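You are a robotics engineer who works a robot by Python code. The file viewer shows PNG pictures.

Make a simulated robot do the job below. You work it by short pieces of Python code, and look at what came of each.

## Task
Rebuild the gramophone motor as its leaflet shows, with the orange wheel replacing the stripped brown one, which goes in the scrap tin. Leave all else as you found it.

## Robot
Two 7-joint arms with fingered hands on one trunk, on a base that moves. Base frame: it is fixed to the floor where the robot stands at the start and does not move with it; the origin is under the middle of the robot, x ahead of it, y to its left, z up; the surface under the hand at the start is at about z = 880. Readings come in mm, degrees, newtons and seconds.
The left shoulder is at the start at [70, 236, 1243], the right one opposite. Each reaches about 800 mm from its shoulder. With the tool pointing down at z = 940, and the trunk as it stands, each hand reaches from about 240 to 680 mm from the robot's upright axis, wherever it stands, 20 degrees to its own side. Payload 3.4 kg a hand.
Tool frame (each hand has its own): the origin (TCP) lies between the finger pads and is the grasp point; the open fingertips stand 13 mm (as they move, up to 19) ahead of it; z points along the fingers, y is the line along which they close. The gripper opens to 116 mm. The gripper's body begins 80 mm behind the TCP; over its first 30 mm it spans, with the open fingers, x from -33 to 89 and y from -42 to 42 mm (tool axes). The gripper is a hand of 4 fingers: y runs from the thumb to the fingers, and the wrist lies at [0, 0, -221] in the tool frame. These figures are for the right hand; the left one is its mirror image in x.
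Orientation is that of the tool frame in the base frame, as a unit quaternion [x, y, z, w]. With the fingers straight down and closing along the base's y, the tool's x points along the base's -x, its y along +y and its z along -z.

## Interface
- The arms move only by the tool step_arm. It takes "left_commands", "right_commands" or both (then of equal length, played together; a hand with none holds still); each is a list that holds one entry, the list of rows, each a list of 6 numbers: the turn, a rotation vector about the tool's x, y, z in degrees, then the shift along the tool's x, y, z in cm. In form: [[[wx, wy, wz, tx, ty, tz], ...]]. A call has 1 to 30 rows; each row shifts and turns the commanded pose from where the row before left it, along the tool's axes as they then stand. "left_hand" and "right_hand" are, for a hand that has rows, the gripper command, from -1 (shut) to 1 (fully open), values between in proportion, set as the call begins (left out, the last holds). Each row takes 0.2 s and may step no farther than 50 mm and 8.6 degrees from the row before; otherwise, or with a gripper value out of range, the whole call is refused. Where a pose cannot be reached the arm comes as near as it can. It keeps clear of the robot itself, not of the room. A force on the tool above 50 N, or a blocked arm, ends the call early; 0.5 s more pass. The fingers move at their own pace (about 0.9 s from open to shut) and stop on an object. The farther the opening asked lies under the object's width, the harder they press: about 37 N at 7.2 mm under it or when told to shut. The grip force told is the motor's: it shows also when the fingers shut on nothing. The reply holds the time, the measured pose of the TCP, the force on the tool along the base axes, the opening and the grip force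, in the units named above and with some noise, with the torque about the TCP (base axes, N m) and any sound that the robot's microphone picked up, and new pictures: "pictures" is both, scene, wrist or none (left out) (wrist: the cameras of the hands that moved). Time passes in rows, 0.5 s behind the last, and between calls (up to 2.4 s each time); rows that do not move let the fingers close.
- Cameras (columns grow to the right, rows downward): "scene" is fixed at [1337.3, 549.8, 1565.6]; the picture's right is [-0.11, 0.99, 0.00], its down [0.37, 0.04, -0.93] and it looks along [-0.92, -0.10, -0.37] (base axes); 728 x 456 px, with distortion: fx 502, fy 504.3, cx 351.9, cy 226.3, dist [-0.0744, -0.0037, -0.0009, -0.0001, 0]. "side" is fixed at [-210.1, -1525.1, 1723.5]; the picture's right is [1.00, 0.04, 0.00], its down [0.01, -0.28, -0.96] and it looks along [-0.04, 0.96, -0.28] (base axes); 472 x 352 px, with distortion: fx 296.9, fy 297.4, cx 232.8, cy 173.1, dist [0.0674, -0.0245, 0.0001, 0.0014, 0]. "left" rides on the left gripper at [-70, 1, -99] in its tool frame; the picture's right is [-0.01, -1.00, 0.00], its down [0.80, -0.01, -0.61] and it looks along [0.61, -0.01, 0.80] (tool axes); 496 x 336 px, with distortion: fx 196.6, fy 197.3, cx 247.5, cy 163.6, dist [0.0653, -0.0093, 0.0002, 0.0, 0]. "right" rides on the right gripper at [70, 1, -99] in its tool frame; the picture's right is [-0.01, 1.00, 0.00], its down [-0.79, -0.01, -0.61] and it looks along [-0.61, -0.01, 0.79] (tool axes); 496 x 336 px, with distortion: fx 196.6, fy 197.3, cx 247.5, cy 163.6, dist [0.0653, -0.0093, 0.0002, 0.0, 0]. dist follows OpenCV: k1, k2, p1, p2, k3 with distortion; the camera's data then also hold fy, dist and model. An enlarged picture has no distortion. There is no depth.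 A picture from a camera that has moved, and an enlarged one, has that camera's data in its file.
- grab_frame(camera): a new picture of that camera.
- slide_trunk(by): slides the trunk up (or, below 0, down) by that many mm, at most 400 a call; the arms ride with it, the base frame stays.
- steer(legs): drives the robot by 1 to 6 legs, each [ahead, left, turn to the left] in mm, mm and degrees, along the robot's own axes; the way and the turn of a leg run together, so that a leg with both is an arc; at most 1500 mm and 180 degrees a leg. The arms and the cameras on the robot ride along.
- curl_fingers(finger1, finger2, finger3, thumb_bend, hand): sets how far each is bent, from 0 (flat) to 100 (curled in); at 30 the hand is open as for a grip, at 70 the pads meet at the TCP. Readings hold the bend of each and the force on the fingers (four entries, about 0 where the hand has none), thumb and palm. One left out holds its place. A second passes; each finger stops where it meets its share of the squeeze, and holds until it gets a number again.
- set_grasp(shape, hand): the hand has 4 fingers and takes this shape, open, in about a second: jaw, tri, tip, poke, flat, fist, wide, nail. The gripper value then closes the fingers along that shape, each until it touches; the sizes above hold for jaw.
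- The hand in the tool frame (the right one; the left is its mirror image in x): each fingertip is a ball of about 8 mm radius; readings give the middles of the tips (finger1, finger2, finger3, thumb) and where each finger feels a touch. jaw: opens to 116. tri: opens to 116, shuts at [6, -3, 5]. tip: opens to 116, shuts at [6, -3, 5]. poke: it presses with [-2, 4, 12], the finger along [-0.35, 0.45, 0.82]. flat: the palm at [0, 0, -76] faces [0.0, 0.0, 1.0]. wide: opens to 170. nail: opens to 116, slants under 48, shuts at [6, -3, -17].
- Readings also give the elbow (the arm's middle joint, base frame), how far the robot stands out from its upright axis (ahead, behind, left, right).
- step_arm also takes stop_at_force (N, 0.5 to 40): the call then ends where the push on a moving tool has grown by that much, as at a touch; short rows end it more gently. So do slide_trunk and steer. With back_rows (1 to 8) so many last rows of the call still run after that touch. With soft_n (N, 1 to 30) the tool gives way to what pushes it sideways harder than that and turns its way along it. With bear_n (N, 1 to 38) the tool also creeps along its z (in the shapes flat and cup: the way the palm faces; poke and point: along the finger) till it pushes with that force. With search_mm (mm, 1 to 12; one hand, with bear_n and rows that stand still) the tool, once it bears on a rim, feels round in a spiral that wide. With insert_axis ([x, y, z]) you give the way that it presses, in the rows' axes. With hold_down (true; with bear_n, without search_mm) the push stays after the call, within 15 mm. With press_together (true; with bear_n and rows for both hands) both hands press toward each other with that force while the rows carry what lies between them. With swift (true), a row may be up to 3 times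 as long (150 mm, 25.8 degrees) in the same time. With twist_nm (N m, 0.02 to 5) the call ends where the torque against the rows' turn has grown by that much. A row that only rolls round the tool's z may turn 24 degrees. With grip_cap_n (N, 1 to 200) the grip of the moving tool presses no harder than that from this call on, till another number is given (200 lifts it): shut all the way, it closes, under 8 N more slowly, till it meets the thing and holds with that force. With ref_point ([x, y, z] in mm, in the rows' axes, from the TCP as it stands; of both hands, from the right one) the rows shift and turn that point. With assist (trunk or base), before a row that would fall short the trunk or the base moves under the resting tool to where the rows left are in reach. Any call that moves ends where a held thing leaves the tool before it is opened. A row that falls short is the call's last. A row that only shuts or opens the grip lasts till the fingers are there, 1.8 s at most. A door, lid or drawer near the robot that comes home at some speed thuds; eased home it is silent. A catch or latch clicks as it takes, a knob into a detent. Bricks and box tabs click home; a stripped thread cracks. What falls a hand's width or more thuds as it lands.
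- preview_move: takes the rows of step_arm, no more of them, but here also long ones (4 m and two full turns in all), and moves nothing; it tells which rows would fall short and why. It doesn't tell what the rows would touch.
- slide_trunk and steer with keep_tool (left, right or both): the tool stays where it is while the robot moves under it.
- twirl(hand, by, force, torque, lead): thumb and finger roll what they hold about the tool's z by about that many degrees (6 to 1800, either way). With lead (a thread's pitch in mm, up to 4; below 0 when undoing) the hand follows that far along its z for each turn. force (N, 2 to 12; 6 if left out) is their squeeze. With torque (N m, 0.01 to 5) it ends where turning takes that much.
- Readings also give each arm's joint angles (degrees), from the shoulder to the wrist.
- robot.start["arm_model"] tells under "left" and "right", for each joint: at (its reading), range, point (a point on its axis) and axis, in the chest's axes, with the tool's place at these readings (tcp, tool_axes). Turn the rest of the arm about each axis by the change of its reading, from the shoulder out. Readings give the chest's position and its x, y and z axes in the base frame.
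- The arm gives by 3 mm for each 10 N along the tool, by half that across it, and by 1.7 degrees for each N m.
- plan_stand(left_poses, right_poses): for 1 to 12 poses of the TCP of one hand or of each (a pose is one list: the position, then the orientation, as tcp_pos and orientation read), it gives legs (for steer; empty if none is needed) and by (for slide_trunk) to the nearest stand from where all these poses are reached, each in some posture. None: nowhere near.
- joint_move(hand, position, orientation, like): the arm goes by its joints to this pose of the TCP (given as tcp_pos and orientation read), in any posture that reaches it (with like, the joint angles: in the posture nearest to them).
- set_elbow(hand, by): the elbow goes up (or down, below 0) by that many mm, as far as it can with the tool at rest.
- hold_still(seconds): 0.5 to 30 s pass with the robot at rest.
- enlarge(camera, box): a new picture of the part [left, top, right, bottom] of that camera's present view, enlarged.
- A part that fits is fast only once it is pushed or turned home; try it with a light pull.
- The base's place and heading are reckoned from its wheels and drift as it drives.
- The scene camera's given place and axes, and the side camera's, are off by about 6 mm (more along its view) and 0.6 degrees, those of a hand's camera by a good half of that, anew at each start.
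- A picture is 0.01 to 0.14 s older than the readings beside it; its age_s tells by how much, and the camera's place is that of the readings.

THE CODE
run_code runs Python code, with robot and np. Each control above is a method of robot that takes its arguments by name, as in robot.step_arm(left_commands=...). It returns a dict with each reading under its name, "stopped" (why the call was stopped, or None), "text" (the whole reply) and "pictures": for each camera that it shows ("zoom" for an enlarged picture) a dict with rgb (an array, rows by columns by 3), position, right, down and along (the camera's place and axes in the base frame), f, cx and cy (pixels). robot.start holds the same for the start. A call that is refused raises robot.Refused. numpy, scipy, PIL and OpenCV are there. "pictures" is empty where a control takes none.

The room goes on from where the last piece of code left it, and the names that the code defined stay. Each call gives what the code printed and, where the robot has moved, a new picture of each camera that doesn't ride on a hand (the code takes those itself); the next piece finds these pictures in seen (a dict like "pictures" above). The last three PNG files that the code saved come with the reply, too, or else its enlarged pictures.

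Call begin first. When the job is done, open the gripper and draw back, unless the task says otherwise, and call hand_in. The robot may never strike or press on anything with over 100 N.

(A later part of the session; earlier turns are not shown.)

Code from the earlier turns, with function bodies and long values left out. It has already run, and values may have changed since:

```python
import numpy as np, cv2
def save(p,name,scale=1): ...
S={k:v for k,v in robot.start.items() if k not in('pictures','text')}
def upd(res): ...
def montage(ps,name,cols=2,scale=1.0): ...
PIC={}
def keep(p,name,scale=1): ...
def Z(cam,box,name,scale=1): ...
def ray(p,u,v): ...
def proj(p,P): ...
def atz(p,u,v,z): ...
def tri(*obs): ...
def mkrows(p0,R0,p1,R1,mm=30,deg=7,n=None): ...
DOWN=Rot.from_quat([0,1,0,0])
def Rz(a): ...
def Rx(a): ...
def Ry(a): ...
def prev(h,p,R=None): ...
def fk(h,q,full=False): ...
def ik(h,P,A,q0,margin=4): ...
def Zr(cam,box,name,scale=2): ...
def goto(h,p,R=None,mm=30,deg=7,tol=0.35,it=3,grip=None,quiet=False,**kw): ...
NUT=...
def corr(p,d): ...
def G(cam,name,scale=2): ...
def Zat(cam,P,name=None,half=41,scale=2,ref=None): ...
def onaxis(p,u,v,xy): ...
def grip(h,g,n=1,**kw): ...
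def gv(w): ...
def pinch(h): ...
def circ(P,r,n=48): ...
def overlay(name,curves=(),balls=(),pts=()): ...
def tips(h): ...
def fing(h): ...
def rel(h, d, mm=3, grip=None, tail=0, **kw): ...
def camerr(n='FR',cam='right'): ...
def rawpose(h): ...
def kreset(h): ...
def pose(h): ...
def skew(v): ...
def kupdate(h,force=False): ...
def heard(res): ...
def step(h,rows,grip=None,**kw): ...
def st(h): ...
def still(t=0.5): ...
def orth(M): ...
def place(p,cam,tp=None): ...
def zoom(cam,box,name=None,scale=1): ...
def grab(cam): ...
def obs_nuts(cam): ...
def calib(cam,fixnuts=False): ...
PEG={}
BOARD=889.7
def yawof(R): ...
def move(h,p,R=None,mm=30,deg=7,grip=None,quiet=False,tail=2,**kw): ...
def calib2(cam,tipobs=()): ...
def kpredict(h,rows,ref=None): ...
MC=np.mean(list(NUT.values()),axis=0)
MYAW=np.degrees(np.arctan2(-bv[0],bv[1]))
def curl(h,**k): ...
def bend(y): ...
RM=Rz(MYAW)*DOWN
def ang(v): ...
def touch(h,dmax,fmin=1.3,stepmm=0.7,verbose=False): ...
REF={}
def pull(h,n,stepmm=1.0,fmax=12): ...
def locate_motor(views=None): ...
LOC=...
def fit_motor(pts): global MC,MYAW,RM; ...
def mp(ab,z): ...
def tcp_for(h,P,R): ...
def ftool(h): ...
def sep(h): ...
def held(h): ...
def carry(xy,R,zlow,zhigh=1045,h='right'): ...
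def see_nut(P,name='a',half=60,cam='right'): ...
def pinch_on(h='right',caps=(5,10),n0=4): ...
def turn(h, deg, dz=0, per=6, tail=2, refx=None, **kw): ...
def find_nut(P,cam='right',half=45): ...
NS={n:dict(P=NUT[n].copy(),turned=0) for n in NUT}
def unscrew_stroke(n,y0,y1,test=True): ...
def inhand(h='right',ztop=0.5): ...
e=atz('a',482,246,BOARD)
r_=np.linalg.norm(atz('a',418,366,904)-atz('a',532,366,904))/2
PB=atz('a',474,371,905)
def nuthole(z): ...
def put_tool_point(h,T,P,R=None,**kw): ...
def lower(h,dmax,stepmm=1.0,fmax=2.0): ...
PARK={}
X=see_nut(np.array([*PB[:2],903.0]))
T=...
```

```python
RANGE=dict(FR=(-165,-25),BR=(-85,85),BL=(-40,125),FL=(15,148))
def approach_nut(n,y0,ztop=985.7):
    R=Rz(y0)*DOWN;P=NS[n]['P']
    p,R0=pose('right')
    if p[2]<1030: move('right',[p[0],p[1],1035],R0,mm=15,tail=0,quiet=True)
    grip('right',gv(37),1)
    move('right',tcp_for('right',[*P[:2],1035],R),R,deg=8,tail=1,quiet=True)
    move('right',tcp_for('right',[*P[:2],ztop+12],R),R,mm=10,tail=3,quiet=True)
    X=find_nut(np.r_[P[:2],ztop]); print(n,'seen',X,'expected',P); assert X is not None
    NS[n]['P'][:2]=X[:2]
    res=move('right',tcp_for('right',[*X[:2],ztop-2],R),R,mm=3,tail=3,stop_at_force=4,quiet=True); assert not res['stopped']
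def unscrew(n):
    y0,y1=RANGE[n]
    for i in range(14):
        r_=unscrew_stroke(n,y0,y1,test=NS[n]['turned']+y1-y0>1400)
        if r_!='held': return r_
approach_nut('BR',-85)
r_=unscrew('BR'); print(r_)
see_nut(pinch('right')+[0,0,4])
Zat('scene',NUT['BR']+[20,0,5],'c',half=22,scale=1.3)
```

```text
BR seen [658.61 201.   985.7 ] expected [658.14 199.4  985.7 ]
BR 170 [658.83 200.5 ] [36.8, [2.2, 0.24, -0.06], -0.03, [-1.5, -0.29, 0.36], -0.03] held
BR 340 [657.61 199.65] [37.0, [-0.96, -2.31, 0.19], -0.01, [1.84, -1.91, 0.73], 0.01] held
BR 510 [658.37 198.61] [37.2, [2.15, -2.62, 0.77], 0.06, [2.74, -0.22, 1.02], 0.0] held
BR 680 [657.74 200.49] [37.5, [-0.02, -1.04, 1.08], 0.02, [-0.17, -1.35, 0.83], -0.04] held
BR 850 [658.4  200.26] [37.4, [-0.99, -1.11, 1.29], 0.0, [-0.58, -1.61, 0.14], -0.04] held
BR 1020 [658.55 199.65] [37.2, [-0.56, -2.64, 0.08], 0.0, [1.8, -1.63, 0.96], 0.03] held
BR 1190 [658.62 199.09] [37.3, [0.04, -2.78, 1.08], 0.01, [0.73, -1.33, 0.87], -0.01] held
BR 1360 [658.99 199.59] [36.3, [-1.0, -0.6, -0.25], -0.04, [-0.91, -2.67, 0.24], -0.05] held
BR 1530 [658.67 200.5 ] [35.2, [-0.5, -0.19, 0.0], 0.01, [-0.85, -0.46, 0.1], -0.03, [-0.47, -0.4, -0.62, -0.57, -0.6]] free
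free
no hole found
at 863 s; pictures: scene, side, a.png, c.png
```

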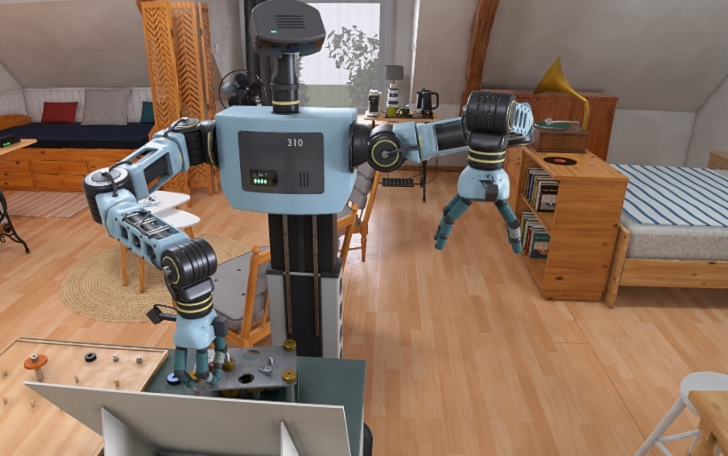

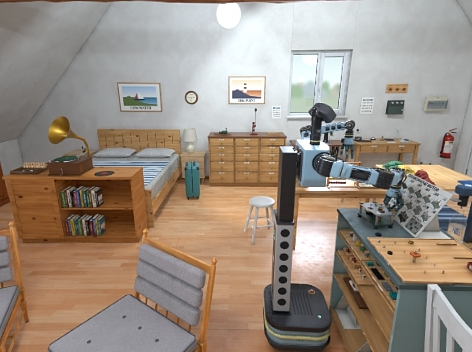

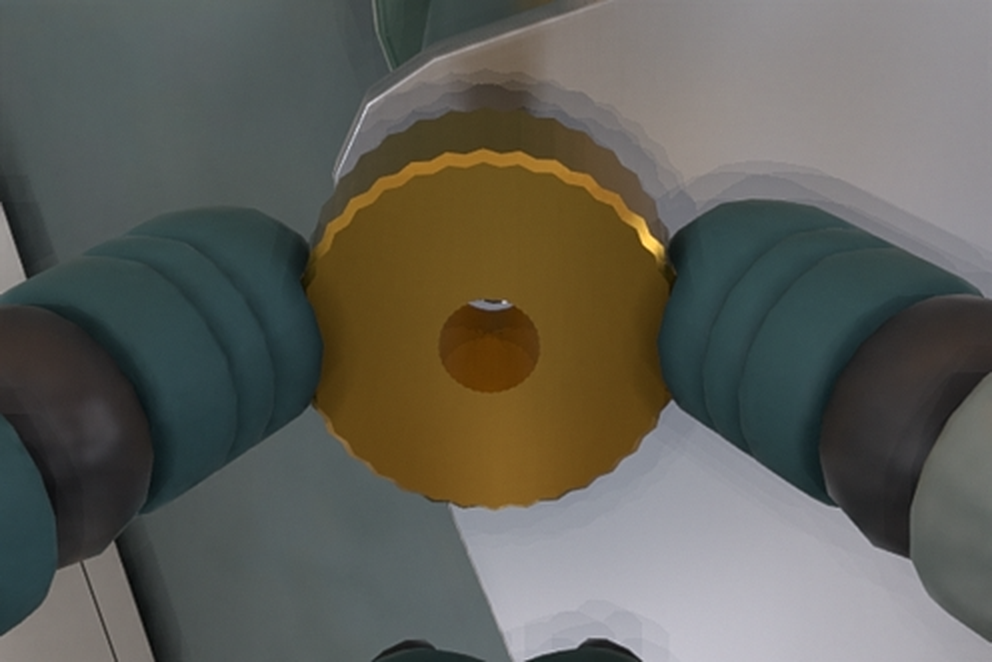

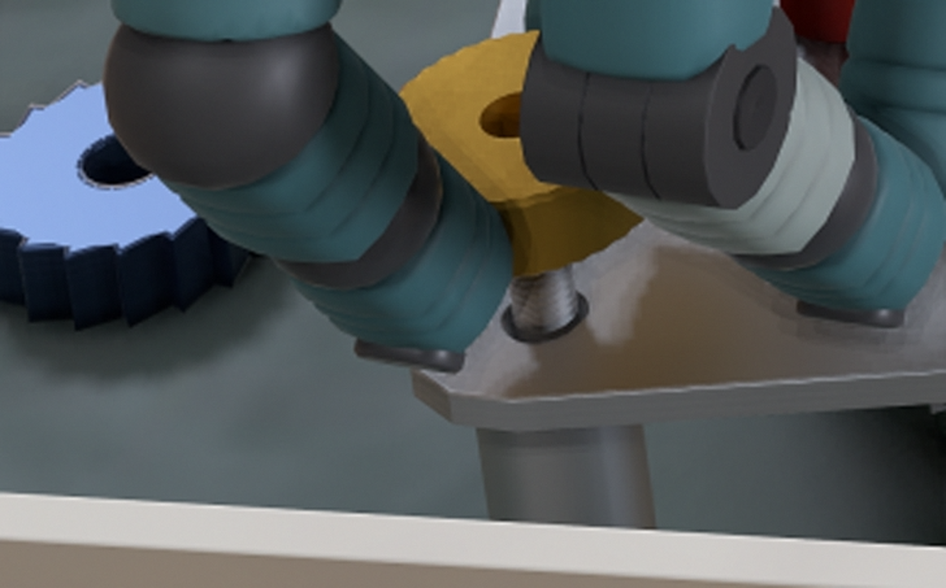

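```python
def to_peg(name):
    res=rel('right',[0,0,10],mm=2,tail=2,stop_at_force=4); assert not res['stopped']
    P=PEG[name][:2]+[2,-1]
    carry(P+[22,0],DOWN,920,zhigh=1015)
    Zat('right',[P[0]+14,P[1],912],'a',half=75); overlay('a',[circ([*P,905],2.5)])
    return inhand()
def tool_pt(pic,u,v,zt):
    q=PIC[pic];o,d=ray(q,u,v);p,R=q['tool'];o=R.inv().apply(o-p);d=R.inv().apply(d);return o+d*(zt-o[2])/d[2]
T=to_peg('B2')
```

```text
right p=[715.47 -80.61 925.36] (raw-[0.53 0.61 0.24]) ypr=[-0.03  0.01  0.06] F=[-0.19, 0.12, -0.53] M=[0.01, -0.02, -0.01] w=15.7 gf=7.9
in hand [18.06 -0.82  0.5 ] hole px [63.2 69. ] ff=[7.3, 0.0, 0.0, 0.0, 7.4, 0.0] tips=[[19.3, 17.2, 4.1], [-19.2, 5.6, 3.2], [-18.9, -5.2, 3.4], [18.7, -18.2, 4.3]]
at 872 s; pictures: scene, side, a.png
```

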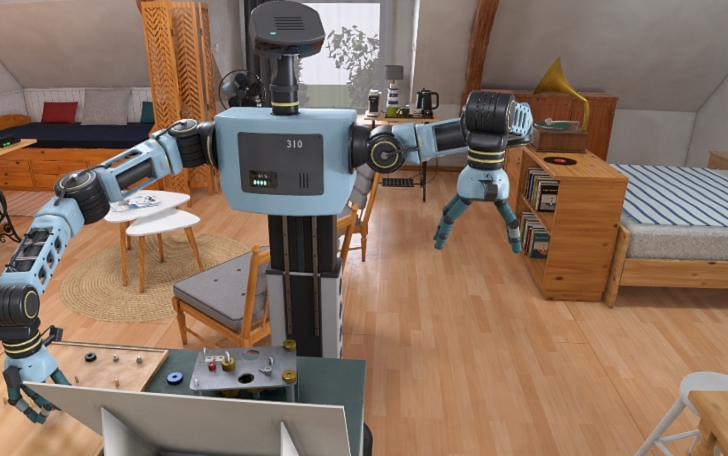

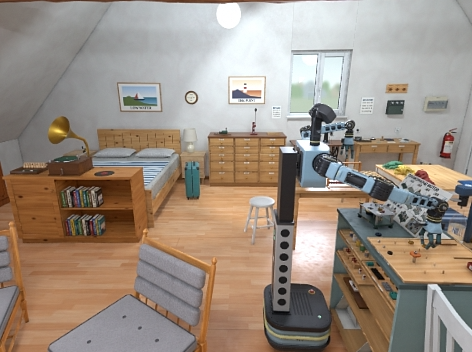

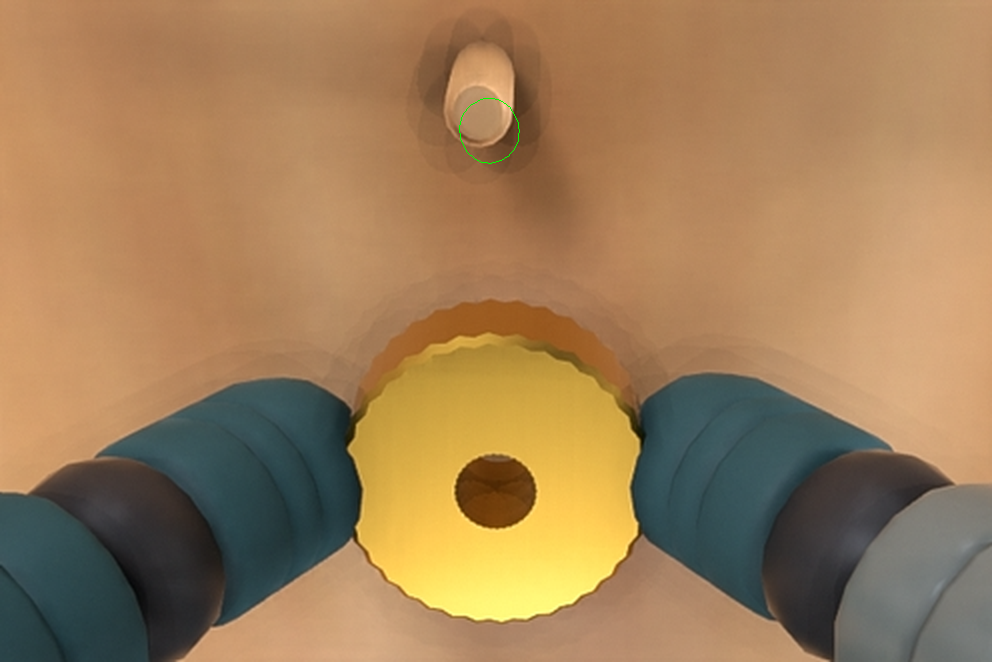

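```python
def on_peg(name,uv,T,key):
    PB=atz('a',*uv,905); PEG[name]=PB; print(PB)
    put_tool_point('right',T,[PB[0]-0.3,PB[1]-0.3,905+13.3+2.0],mm=6,tail=3)
    f=lower('right',pose('right')[0][2]-903.6,stepmm=2.0)
    if pose('right')[0][2]>905.5: print('NOT DOWN'); return False
    grip('right',gv(37),1); rel('right',[0,0,25],mm=5,tail=3); PARK[key]=PB.copy()
    Zat('right',[*PB[:2],903],'b',half=60,scale=1); return True
if on_peg('B2',(478,114),T,'n2'):
    approach_nut('BL',RANGE['BL'][0])
    r_=unscrew('BL'); print(r_)
    if r_=='free': T=to_peg('B3')
```

```text
[672.83 -82.57 905.  ]
right p=[690.22 -82.24 920.68] (raw-[-0.52 -0.26 -0.18]) ypr=[-0.03  0.02  0.06] F=[0.07, 0.09, -0.28] M=[-0.03, -0.01, -0.01] w=15.7 gf=7.7
(np.float64(918.9), [0.1, -0.0, -0.5])
(np.float64(916.8), [0.4, -0.3, -0.5])
(np.float64(914.9), [0.5, 0.2, -0.3])
(np.float64(913.0), [0.6, 0.8, 0.0])
(np.float64(911.3), [0.6, 0.2, 0.1])
(np.float64(909.4), [1.7, 0.2, 0.7])
(np.float64(907.4), [1.2, -0.0, 0.2])
(np.float64(905.3), [2.2, -0.3, 0.5])
(np.float64(903.5), [1.3, 1.0, 0.1])
BL seen [621.73 360.83 985.7 ] expected [622.93 361.07 985.7 ]
BL 165 [621.7  360.83] [37.2, [1.37, 2.72, 0.15], -0.01, [-1.15, 0.88, 0.12], -0.06] held
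BL 330 [621.5  361.66] [39.1, [0.71, 0.81, -0.04], -0.02, [0.41, 0.05, -0.03], -0.04] held
BL 495 [622.49 362.  ] [37.2, [-0.84, -0.32, -0.22], -0.05, [0.56, 0.46, -0.09], -0.08] held
BL 660 [622.63 361.66] [36.7, [-0.14, -2.12, 0.42], 0.0, [1.95, -0.44, 0.08], -0.02] held
BL 825 [622.31 361.28] [37.8, [-0.31, 0.77, -0.09], -0.06, [-1.5, -1.09, 0.02], -0.04] held
BL 990 [622.53 361.08] [36.5, [1.16, -0.2, 0.0], -0.06, [1.28, 1.55, -0.26], 0.01] held
BL 1155 [622.12 361.71] [36.7, [-1.68, 1.19, 0.1], -0.07, [-1.22, 1.17, 0.08], -0.06] held
BL 1320 [621.99 361.73] [38.1, [-0.46, -1.0, 0.63], -0.02, [1.06, -0.68, 0.2], 0.0] held
BL 1485 [621.79 362.02] [37.2, [2.95, -0.28, 0.6], 0.06, [0.31, 1.52, 0.16], 0.01, [-3.37]] held
BL 1650 [622.02 361.09] [36.9, [0.4, 0.08, -0.06], -0.01, [1.05, 1.73, 0.22], 0.07, [-0.41, -0.26, -0.75, -0.66, -0.78]] free
free
right p=[ 716.21 -147.1   925.37] (raw-[-0.41 -0.8   0.23]) ypr=[-0.    0.04 -0.08] F=[-0.13, -0.18, -0.72] M=[0.0, 0.0, -0.01] w=13.3 gf=8.5
in hand [18.39  0.03  0.5 ] hole px [63.4 69. ] ff=[6.8, 0.1, 0.1, 0.0, 6.7, 0.1] tips=[[18.6, 18.7, 4.0], [-19.4, 6.6, 5.1], [-18.6, -5.6, 4.9], [19.2, -18.1, 3.2]]
at 1066 s; pictures: scene, side, b.png, a.png
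```

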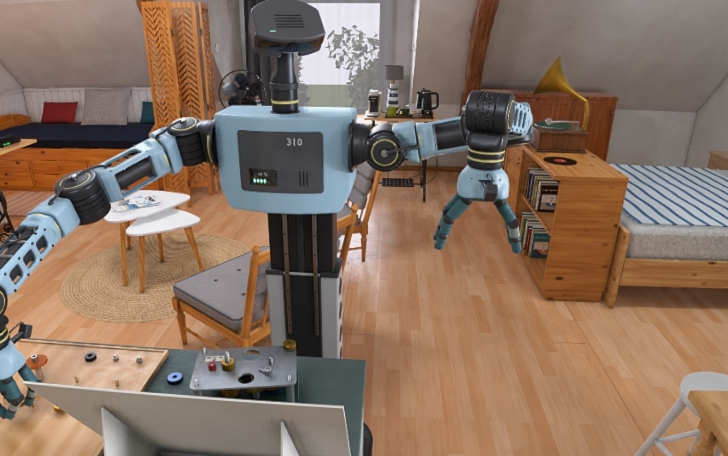

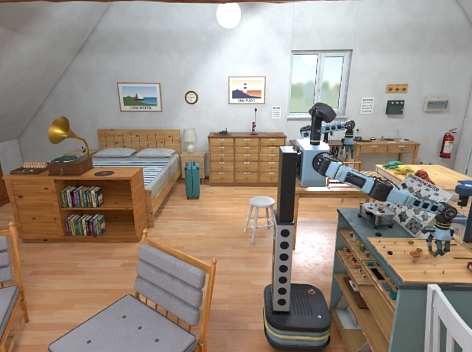

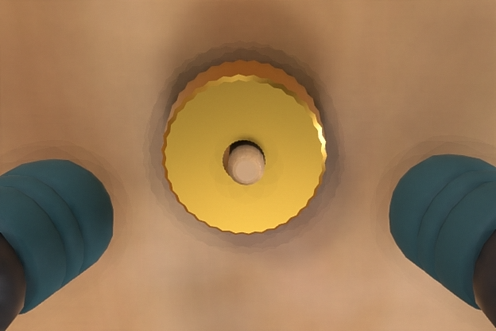

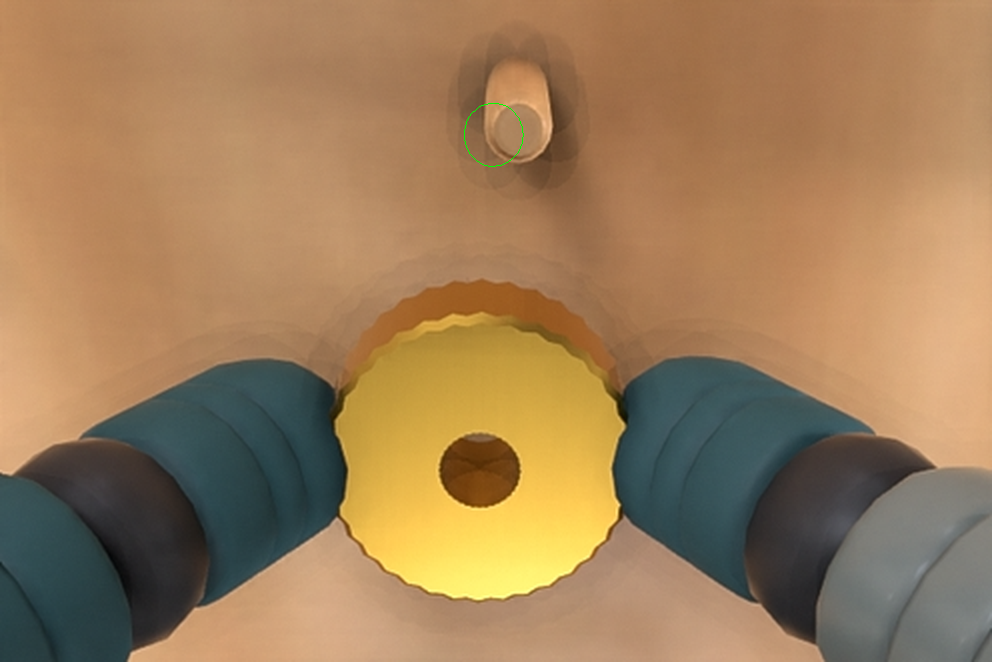

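```python
def on_peg(name,uv,T,key):
    PB=atz('a',*uv,905); PEG[name]=PB; print(PB)
    put_tool_point('right',T,[PB[0],PB[1],905+13.3+2.0],mm=6,tail=3)
    f=lower('right',pose('right')[0][2]-903.6,stepmm=2.0)
    if pose('right')[0][2]>905.5: print('NOT DOWN'); return False
    grip('right',gv(37),1); rel('right',[0,0,25],mm=5,tail=3); PARK[key]=PB.copy()
    Zat('right',[*PB[:2],903],'b',half=60,scale=1); return True
if on_peg('B3',(518,130),T,'n3'):
    print(prev('right',[719,-208,925],DOWN)[:200])
    approach_nut('FL',RANGE['FL'][0])
    r_=unscrew('FL'); print(r_)
    see_nut(pinch('right')+[0,0,4])
```

```text
[ 676.06 -143.64  905.  ]
right p=[ 694.22 -143.51  920.75] (raw-[-0.32  0.21 -0.05]) ypr=[-0.01  0.05 -0.07] F=[-0.48, 0.35, -0.27] M=[0.02, 0.0, 0.0] w=13.3 gf=7.7
(np.float64(918.7), [-0.1, -0.2, -0.6])
(np.float64(916.8), [-0.1, -0.2, -0.5])
(np.float64(914.7), [-0.2, -0.1, -0.3])
(np.float64(913.0), [-0.8, -0.1, 0.1])
(np.float64(911.2), [-1.0, -0.2, 0.3])
(np.float64(909.2), [-1.7, -0.5, 0.6])
(np.float64(907.2), [-1.4, -0.1, 0.4])
(np.float64(905.1), [-1.6, -0.1, 0.3])
(np.float64(903.6), [-0.7, -0.4, 0.6])
right hand would fall short: row 1 (row 1: the arm is stretched; short by 12.0 mm and 0.0 degrees; the last pose is in reach with the trunk moved by -50.0 mm; with assist the robot looks for a place f
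FL seen [529.15 341.32 985.7 ] expected [529.4 340.7 985.7]
FL 133 [528.92 340.91] [36.4, [-0.74, 0.51, -0.25], -0.05, [-0.89, -1.62, 0.12], -0.04] held
FL 266 [528.39 340.99] [37.4, [1.46, -0.24, 0.1], 0.04, [2.74, 0.87, 0.0], 0.06] held
FL 399 [528.56 340.24] [37.5, [-0.43, -0.26, 0.57], -0.06, [-2.2, 0.68, 0.29], -0.04] held
FL 532 [527.93 339.66] [36.0, [1.31, -0.06, 0.98], 0.0, [0.95, 0.19, 0.62], -0.03] held
FL 665 [528.22 341.13] [37.3, [2.19, -0.53, 0.16], 0.05, [0.52, 0.95, 1.46], 0.04] held
FL 798 [528.16 341.15] [37.8, [1.41, -0.4, 0.66], -0.01, [-0.66, 0.4, 1.41], -0.02] held
FL 931 [528.63 340.32] [37.6, [2.26, -2.65, 0.9], -0.01, [2.13, 1.0, -0.19], 0.02] held
FL 1064 [528.15 341.  ] [36.4, [-0.1, 1.0, 0.49], -0.04, [0.85, 0.79, 1.44], -0.02] held
FL 1197 [527.61 340.67] [37.1, [3.5, -0.34, -0.03], -0.01, [3.34, 1.48, 0.2], 0.03] held
FL 1330 [527.51 341.17] [37.0, [1.77, -1.8, 0.0], 0.02, [2.06, 0.94, 1.1], -0.01] held
FL 1463 [529.24 340.72] [34.1, [-1.72, 0.74, 0.94], -0.04, [-2.35, -1.64, -0.1], -0.07, [-3.55]] held
FL 1596 [528.46 341.18] [37.4, [-0.2, 0.19, 0.13], 0.01, [-0.11, 0.19, 0.66], 0.04, [-0.47, 0.09, -0.02, -0.51, -0.49]] free
free
at 1257 s; pictures: scene, side, b.png, a.png
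```

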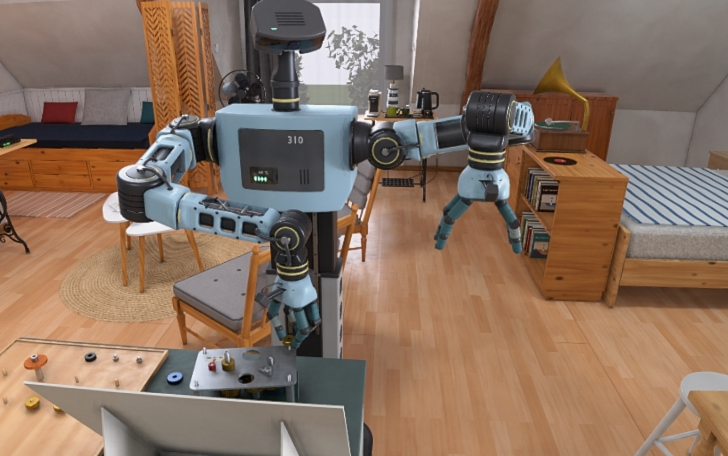

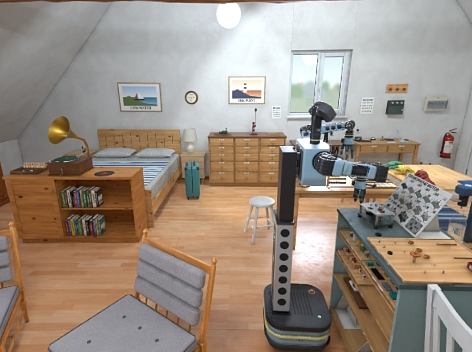

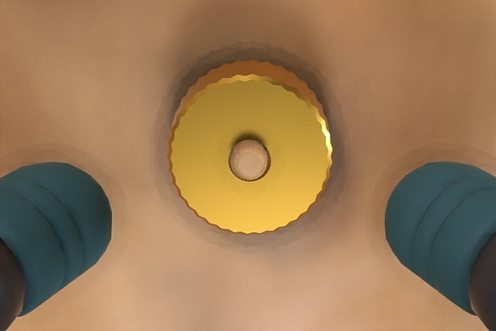

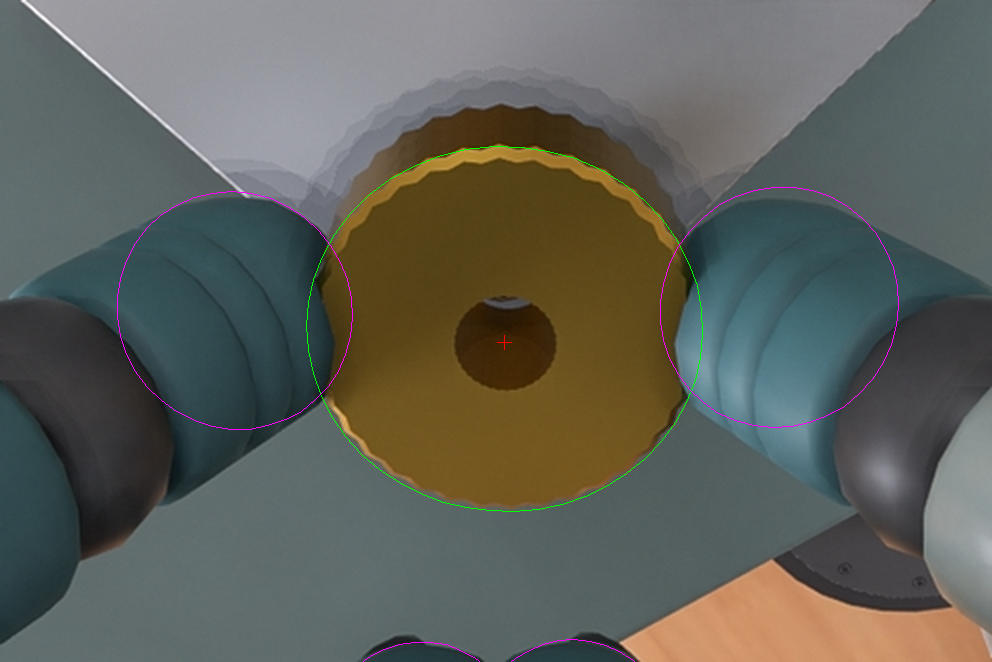

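```python
res=rel('right',[0,0,10],mm=2,tail=2,stop_at_force=4)
carry([724,-45],DOWN,903,zhigh=1040)
touch('right',8,fmin=0.7,stepmm=0.8); print(fing('right'),S.get('right_touch'))
grip('right',gv(37),1); rel('right',[0,0,25],mm=5,tail=3)
X=see_nut(np.array([724,-45,903.])); print(X); PARK['n4']=X if X is not None else np.array([724,-45,903.])
move('right',[700,-20,1060],DOWN,tail=0,quiet=True)
grip('right',1.0)
move('right',[596,270,1085],RM,tail=3)
Zat('right',mp([0,0],975),'plate0',half=125)
```

```text
right p=[742.62 -44.   906.59] (raw-[ 0.08  0.5  -0.59]) ypr=[ 0.09  0.04 -0.09] F=[0.3, -0.1, -0.39] M=[-0.02, -0.03, -0.02] w=12.8 gf=8.0
touch right p=[742.43 -44.75 901.45] (raw-[-0.43 -0.15  1.15]) ypr=[ 0.09  0.05 -0.12] F=[0.49, 0.61, 1.56] M=[0.03, -0.01, 0.01] w=12.9 gf=7.8
ff=[9.4, 0.0, 0.1, 0.0, 7.7, 0.0] tips=[[19.0, 19.6, 5.2], [-18.7, 5.2, 4.0], [-18.7, -7.2, 3.9], [18.4, -17.7, 4.4]] [[18.4, 14.4, 6.4], None, None, [18.2, -12.5, 3.9]]
[724.33 -45.82 903.  ]
right p=[ 596.49  271.54 1084.53] (raw-[ 0.01  0.16 -0.03]) ypr=[12.18  0.11 -0.09] F=[-0.04, 0.12, -0.26] M=[0.03, 0.0, 0.0] w=115.4 gf=0.0
at 1292 s; pictures: scene, side, a.png, plate0.png
```

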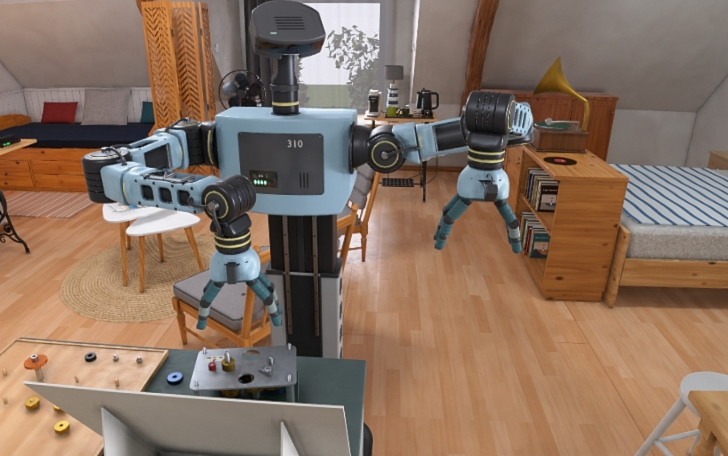

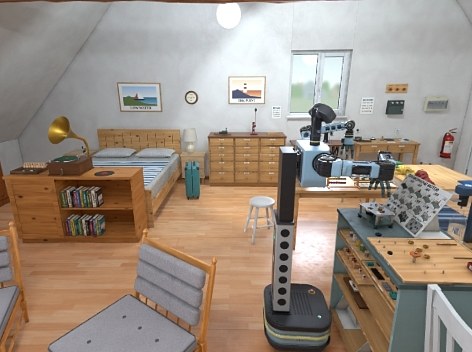

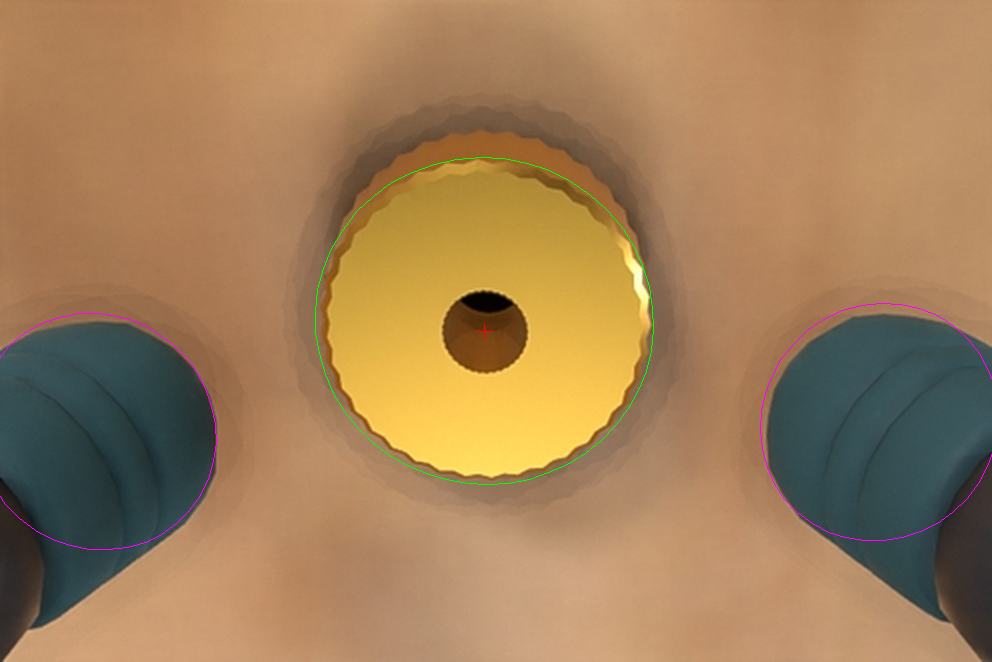

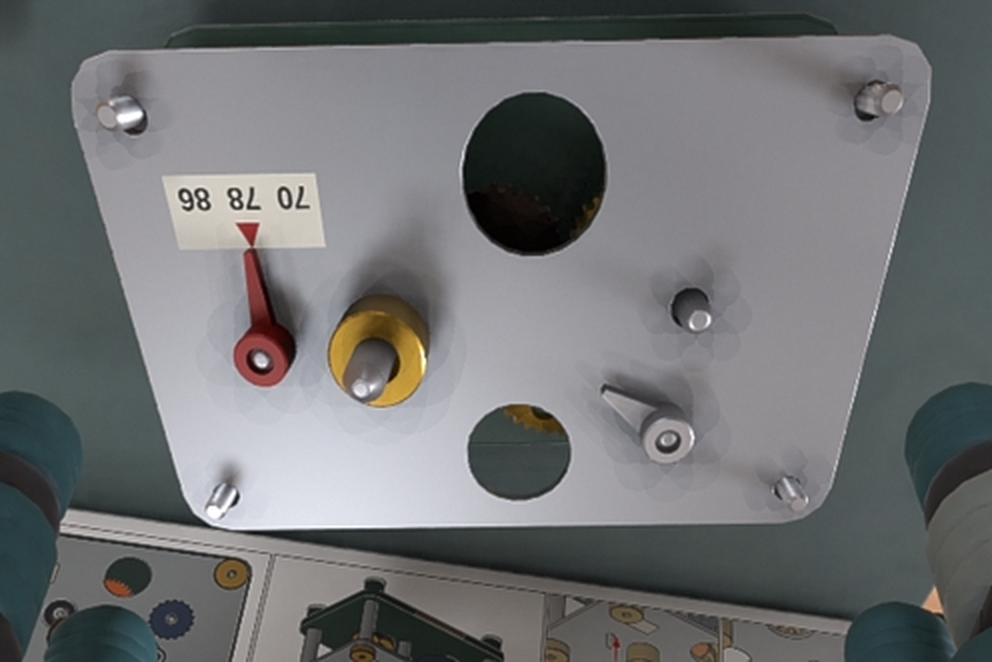

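```python
def mloc(P): return Rz(-MYAW).apply(np.array(P)-MC)[:2]
st_={}
for n,uv in dict(FR=(106,116),FL=(891,101),BR=(214,511),BL=(799,501)).items():
    X=atz('plate0',*uv,983); st_[n]=[X]; print(n,X,mloc(X))
for n,uv in dict(front=(500,41),front2=(200,48),back=(500,526),r=(130,300),l=(885,300),winF=(533,174),winF_l=(460,174),winB=(519,452),winB_l=(468,452)).items(): print(n,mloc(atz('plate0',*uv,972.3)))
print('spindle',mloc(atz('plate0',361,388,1008.5)),'arbor',mloc(atz('plate0',700,320,986)),'pawl',mloc(atz('plate0',668,440,984.3)),'lever',mloc(atz('plate0',261,360,984.3)))
upd(robot.set_grasp(shape='wide',hand='right')); print(S['right_grip_width'],fing('right'))
for g in [0.7,0.55,0.4,0.3]:
    grip('right',g,2,grip_cap_n=30); print(g,S['right_grip_width'],S['right_fingertips'],S['right_bend'])
    if g==0.4: Zat('scene',pose('right')[0]+[0,0,40],'b',half=70,scale=1.3)
```

```text
FR [565.46 179.14 983.  ] [-47.01 -82.81]
FL [529.56 342.33 983.  ] [-47.36  84.28]
BR [659.58 200.13 983.  ] [ 49.42 -82.32]
BL [622.96 363.06 983.  ] [48.31 84.66]
front [-58.6    1.67]
front2 [-58.29 -63.14]
back [61.77 -0.56]
r [ -6.2  -93.95]
l [-3.58 98.9 ]
winF [-33.24   8.92]
winF_l [-33.48  -8.15]
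winB [37.28  5.35]
winB_l [37.09 -9.3 ]
spindle [  3.86 -30.64] arbor [-3.37 49.22] pawl [28.59 45.21] lever [  5.55 -59.7 ]
166.9 ff=[0.1, 0.0, 0.0, 0.0, 0.1, 0.1] tips=[[18.9, 93.6, -13.7], [-18.6, 91.1, -10.9], [-19.4, -92.1, -11.6], [18.1, -92.9, -13.1]]
0.7 144.8 [[19.7, 79.9, -3.6], [-19.3, 80.7, -4.0], [-18.8, -80.0, -2.9], [17.9, -79.9, -4.3]] [15.0, 15.0, 15.0, 32.0]
0.55 132.2 [[18.4, 71.9, 1.5], [-19.2, 71.2, 1.2], [-19.4, -71.8, 1.1], [17.5, -73.0, 0.8]] [24.0, 24.0, 24.0, 31.0]
0.4 117.5 [[18.5, 66.0, 4.0], [-19.2, 66.2, 5.1], [-19.0, -66.3, 4.4], [18.2, -66.8, 4.2]] [30.0, 30.0, 30.0, 31.0]
0.3 110.1 [[19.5, 62.6, 5.6], [-19.4, 63.2, 4.3], [-18.4, -62.5, 5.2], [17.7, -62.6, 4.6]] [32.0, 32.0, 32.0, 32.0]
at 1299 s; pictures: scene, side, b.png
```

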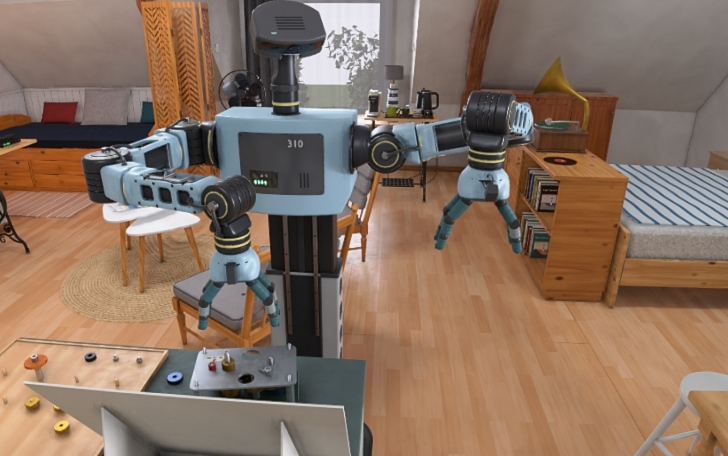

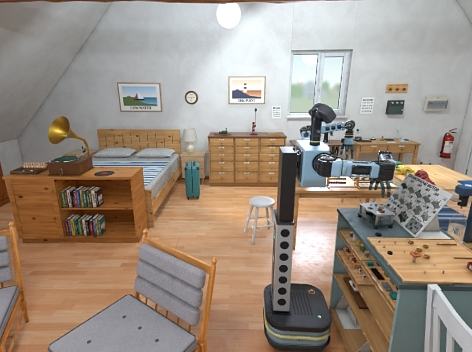

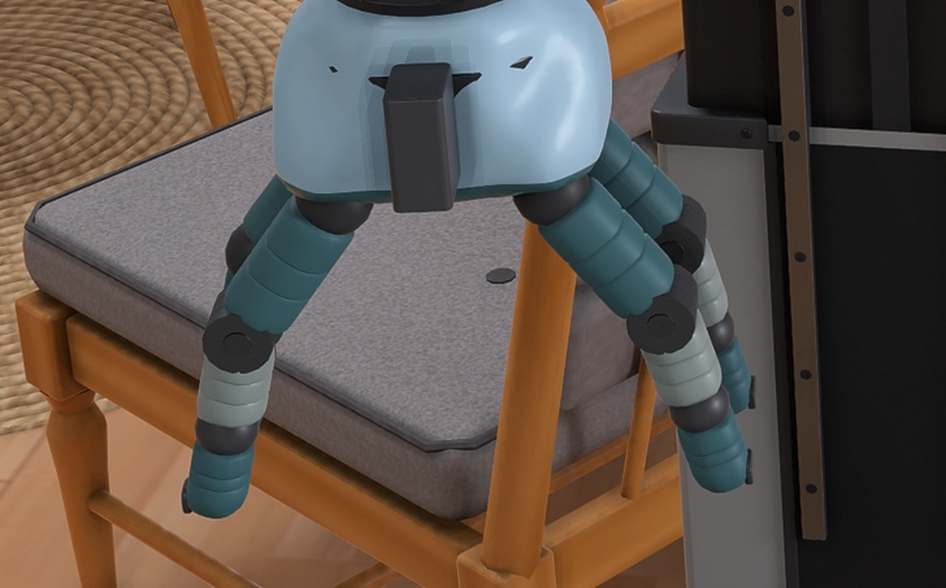

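```python
grip('right',0.62,1)
RP_=Rz(MYAW-90)*DOWN
PC=mp([0.6,-2],0)
move('right',[*PC[:2],1060],RP_,deg=8,tail=0,quiet=True)
move('right',[*PC[:2],1000],RP_,mm=10,tail=3); print(fing('right'))
Z('right',[60,0,436,254],'a',2)
rect=[mp([a,b],972.3) for a,b in [(-60.2,-96),(60.2,-96),(60.2,96),(-60.2,96),(-60.2,-96)]]
def dense(c,n=8): return [c[i]+(c[i+1]-c[i])*t for i in range(len(c)-1) for t in np.linspace(0,1,n)]
overlay('a',[dense([mp([-60.2,-96],972.3),mp([-60.2,70],972.3)]),dense([mp([60.2,-96],972.3),mp([60.2,70],972.3)])],tips('right'),[mp(LOC[n],983) for n in('FR','BR')])
```

```text
right p=[595.78 267.98 999.62] (raw-[ 1.02 -0.28 -0.42]) ypr=[-77.61   0.     0.05] F=[0.4, 0.06, -0.83] M=[0.0, -0.02, -0.02] w=137.8 gf=0.1
ff=[0.0, 0.0, 0.0, 0.0, 0.0, 0.0] tips=[[19.0, 76.9, -1.5], [-18.7, 76.9, -2.1], [-19.2, -77.2, -2.6], [18.5, -77.0, -2.6]]
at 1304 s; pictures: scene, side, a.png
```

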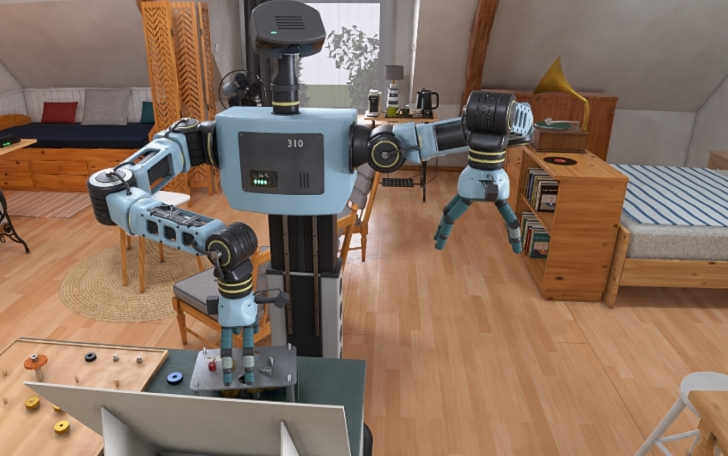

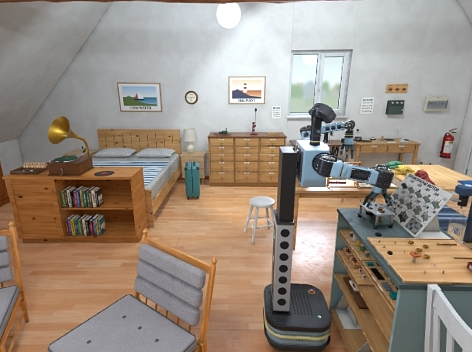

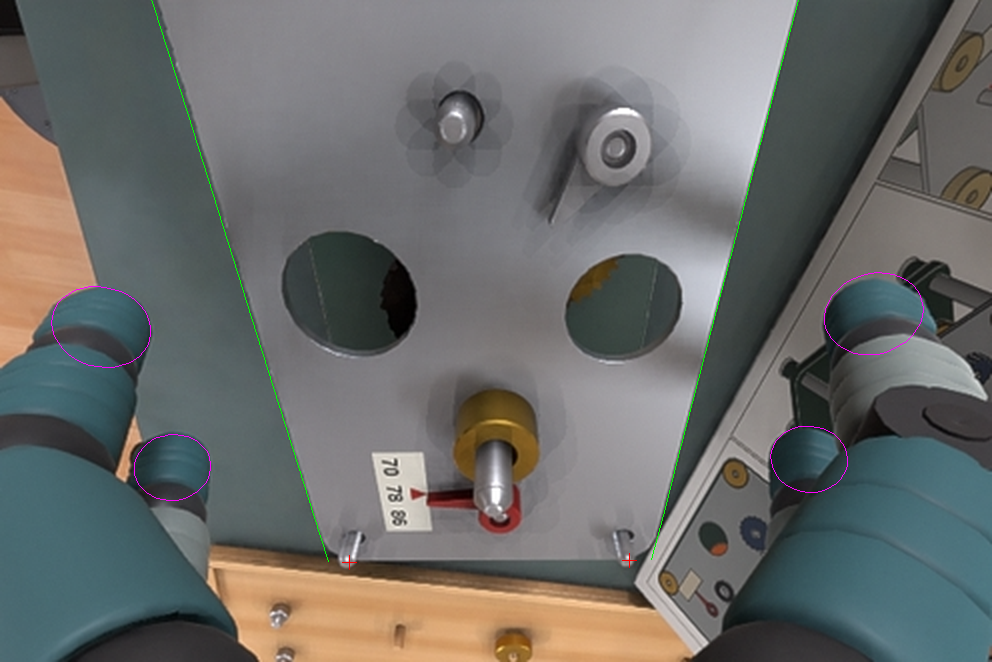

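```python
PC=mp([0.2,-2],0)
move('right',[*PC[:2],985],RP_,mm=5,tail=1,quiet=True)
res=move('right',[*PC[:2],970.5],RP_,mm=3,tail=3,stop_at_force=4)
grip('right',0.5,2,grip_cap_n=5); print(st('right'),fing('right'))
for cap,n in [(5,4),(12,3),(24,3)]:
    grip('right',-1,n,grip_cap_n=cap); print(cap,'Ftool',ftool('right'),S['right_moment'],S['right_grip_force'],fing('right'),S.get('right_touch'))
    if np.linalg.norm(ftool('right')[:2])>6: break
REF['plate']=dict(pose=pose('right'))
Z('right',[60,0,436,254],'plate_grip',2)
Zat('scene',MC+[20,0,-15],'plate_scene',half=65,scale=1.4)
```

```text
right p=[594.28 268.39 970.72] (raw-[-0.28  0.61  0.58]) ypr=[-77.71   0.01  -0.  ] F=[-0.19, 0.02, -0.02] M=[-0.02, 0.0, -0.02] w=137.8 gf=0.1
right p=[594.28 268.39 970.72] (raw-[-0.28  0.61  0.68]) ypr=[-77.71   0.01  -0.  ] F=[0.1, -0.33, 0.1] M=[0.01, -0.01, -0.02] w=129.5 gf=0.0 ff=[0.1, 0.1, 0.0, 0.1, 0.1, 0.0] tips=[[18.3, 72.5, 1.6], [-18.8, 71.3, 2.0], [-19.0, -72.2, 0.9], [17.7, -70.5, 1.0]]
5 Ftool [-0.14  0.25 -0.98] [0.02, 0.03, 0.0] 5.0 ff=[4.8, 4.4, 4.6, 0.0, 4.2, 0.0] tips=[[18.9, 66.1, 5.2], [-19.8, 67.0, 4.4], [-18.5, -68.0, 4.6], [19.4, -68.5, 3.2]] [[20.0, 58.9, 0.4], [-19.2, 59.5, -0.5], [-19.0, -60.5, -0.1], [19.1, -61.3, 0.5]]
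12 Ftool [-0.19  0.36 -3.05] [0.0, -0.03, 0.02] 12.2 ff=[11.7, 10.3, 11.1, 0.1, 10.2, 0.0] tips=[[18.9, 66.1, 5.2], [-18.6, 65.5, 5.3], [-19.2, -67.1, 4.0], [19.3, -66.8, 3.3]] [[18.8, 59.5, 1.3], [-19.7, 59.0, 1.6], [-18.5, -60.6, -0.2], [18.6, -61.2, -0.4]]
24 Ftool [ 0.01  0.7  -4.99] [-0.01, 0.0, 0.03] 23.7 ff=[22.4, 22.6, 22.2, 0.1, 22.7, 0.0] tips=[[18.3, 64.0, 4.9], [-18.4, 64.8, 4.8], [-19.5, -66.3, 4.4], [19.3, -66.0, 3.8]] [[19.5, 58.7, 1.4], [-19.7, 59.4, 0.4], [-19.2, -59.9, 0.3], [19.1, -61.1, 0.8]]
at 1311 s; pictures: scene, side, plate_grip.png, plate_scene.png
```

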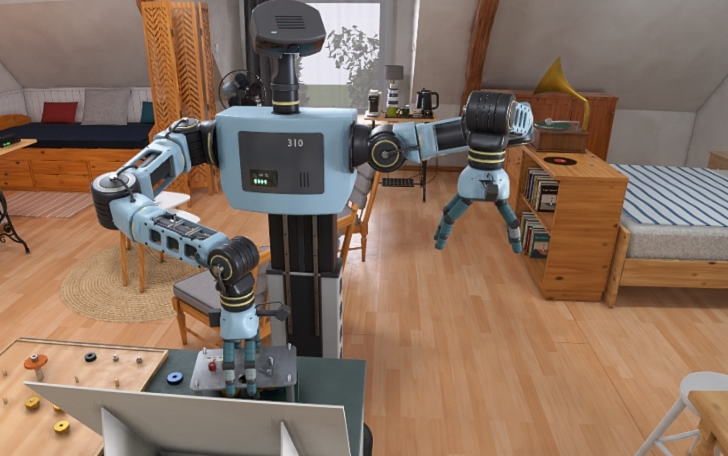

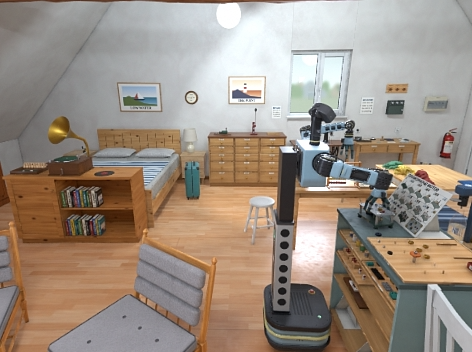

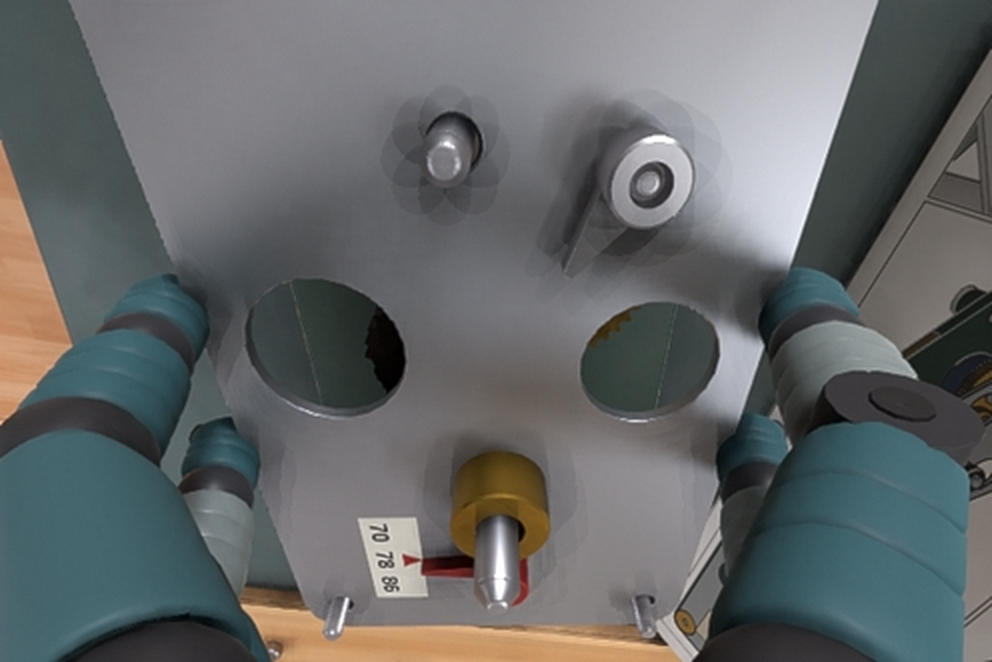

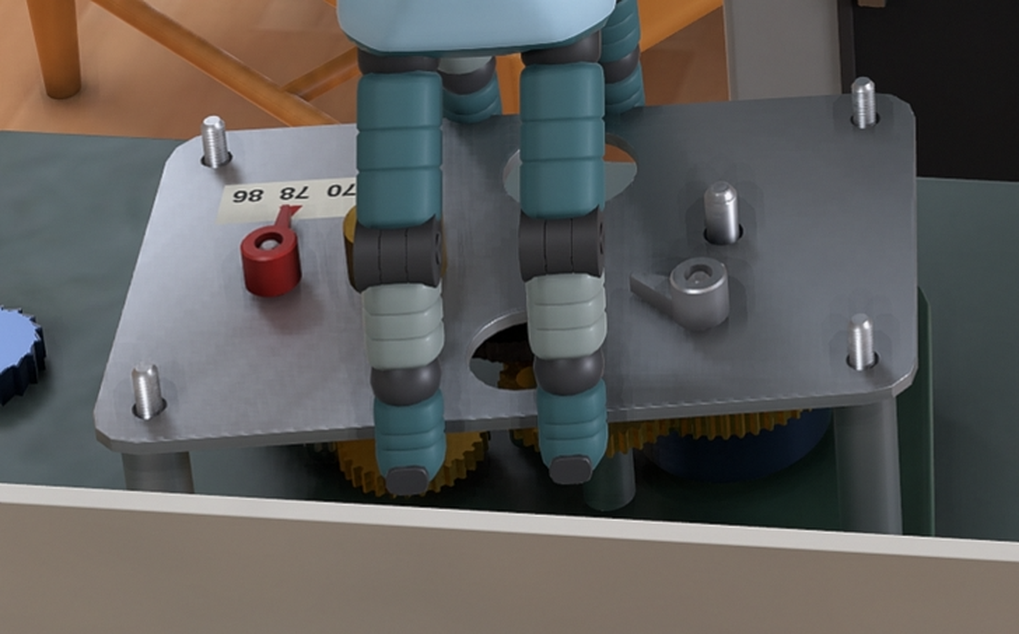

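```python
for d in [1.5,1.5,1,1,1,2,2,2,3]:
    res=rel('right',[0,0,d],mm=1,tail=3); F=S.get('right_mean force',S['right_contact_force']); print(round(pose('right')[0][2],1),F,S['right_moment'],[t[2] for t in S['right_touch']])
    if res['stopped'] or F[2]<-11 or np.linalg.norm(F[:2])>5: break
Zat('scene',MC+[20,0,-15],'b',half=65,scale=1.4)
Zat('side',MC+[20,0,-25],'c',half=25,scale=2)
```

```text
972.5 [0.39, 0.17, 2.27] [-0.02, 0.03, 0.02] [0.6, 1.0, 1.0, 0.7]
973.7 [-0.23, 0.23, -0.93] [0.01, 0.02, 0.02] [1.4, 2.4, 2.4, 2.0]
974.7 [-0.1, 0.28, -1.39] [0.0, 0.01, 0.02] [1.6, 2.1, 2.3, 2.2]
975.7 [-0.95, 0.53, -2.09] [0.01, -0.01, 0.04] [3.0, 2.8, 3.7, 3.4]
976.7 [-1.35, 0.25, -1.99] [0.03, 0.04, 0.0] [4.6, 3.3, 4.1, 3.9]
978.5 [-0.17, 0.11, -2.32] [-0.02, -0.02, 0.0] [5.2, 5.1, 3.7, 3.7]
Traceback (most recent call last):
  File "code84", line 3, in <module>
    res=rel('right',[0,0,d],mm=1,tail=3); F=S.get('right_mean force',S['right_contact_force']); print(round(pose('right')[0][2],1),F,S['right_moment'],[t[2] for t in S['right_touch']])
                                                                                                                                                        ~^^^
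TypeError: 'NoneType' object is not subscriptable
at 1319 s; pictures: scene, side
```

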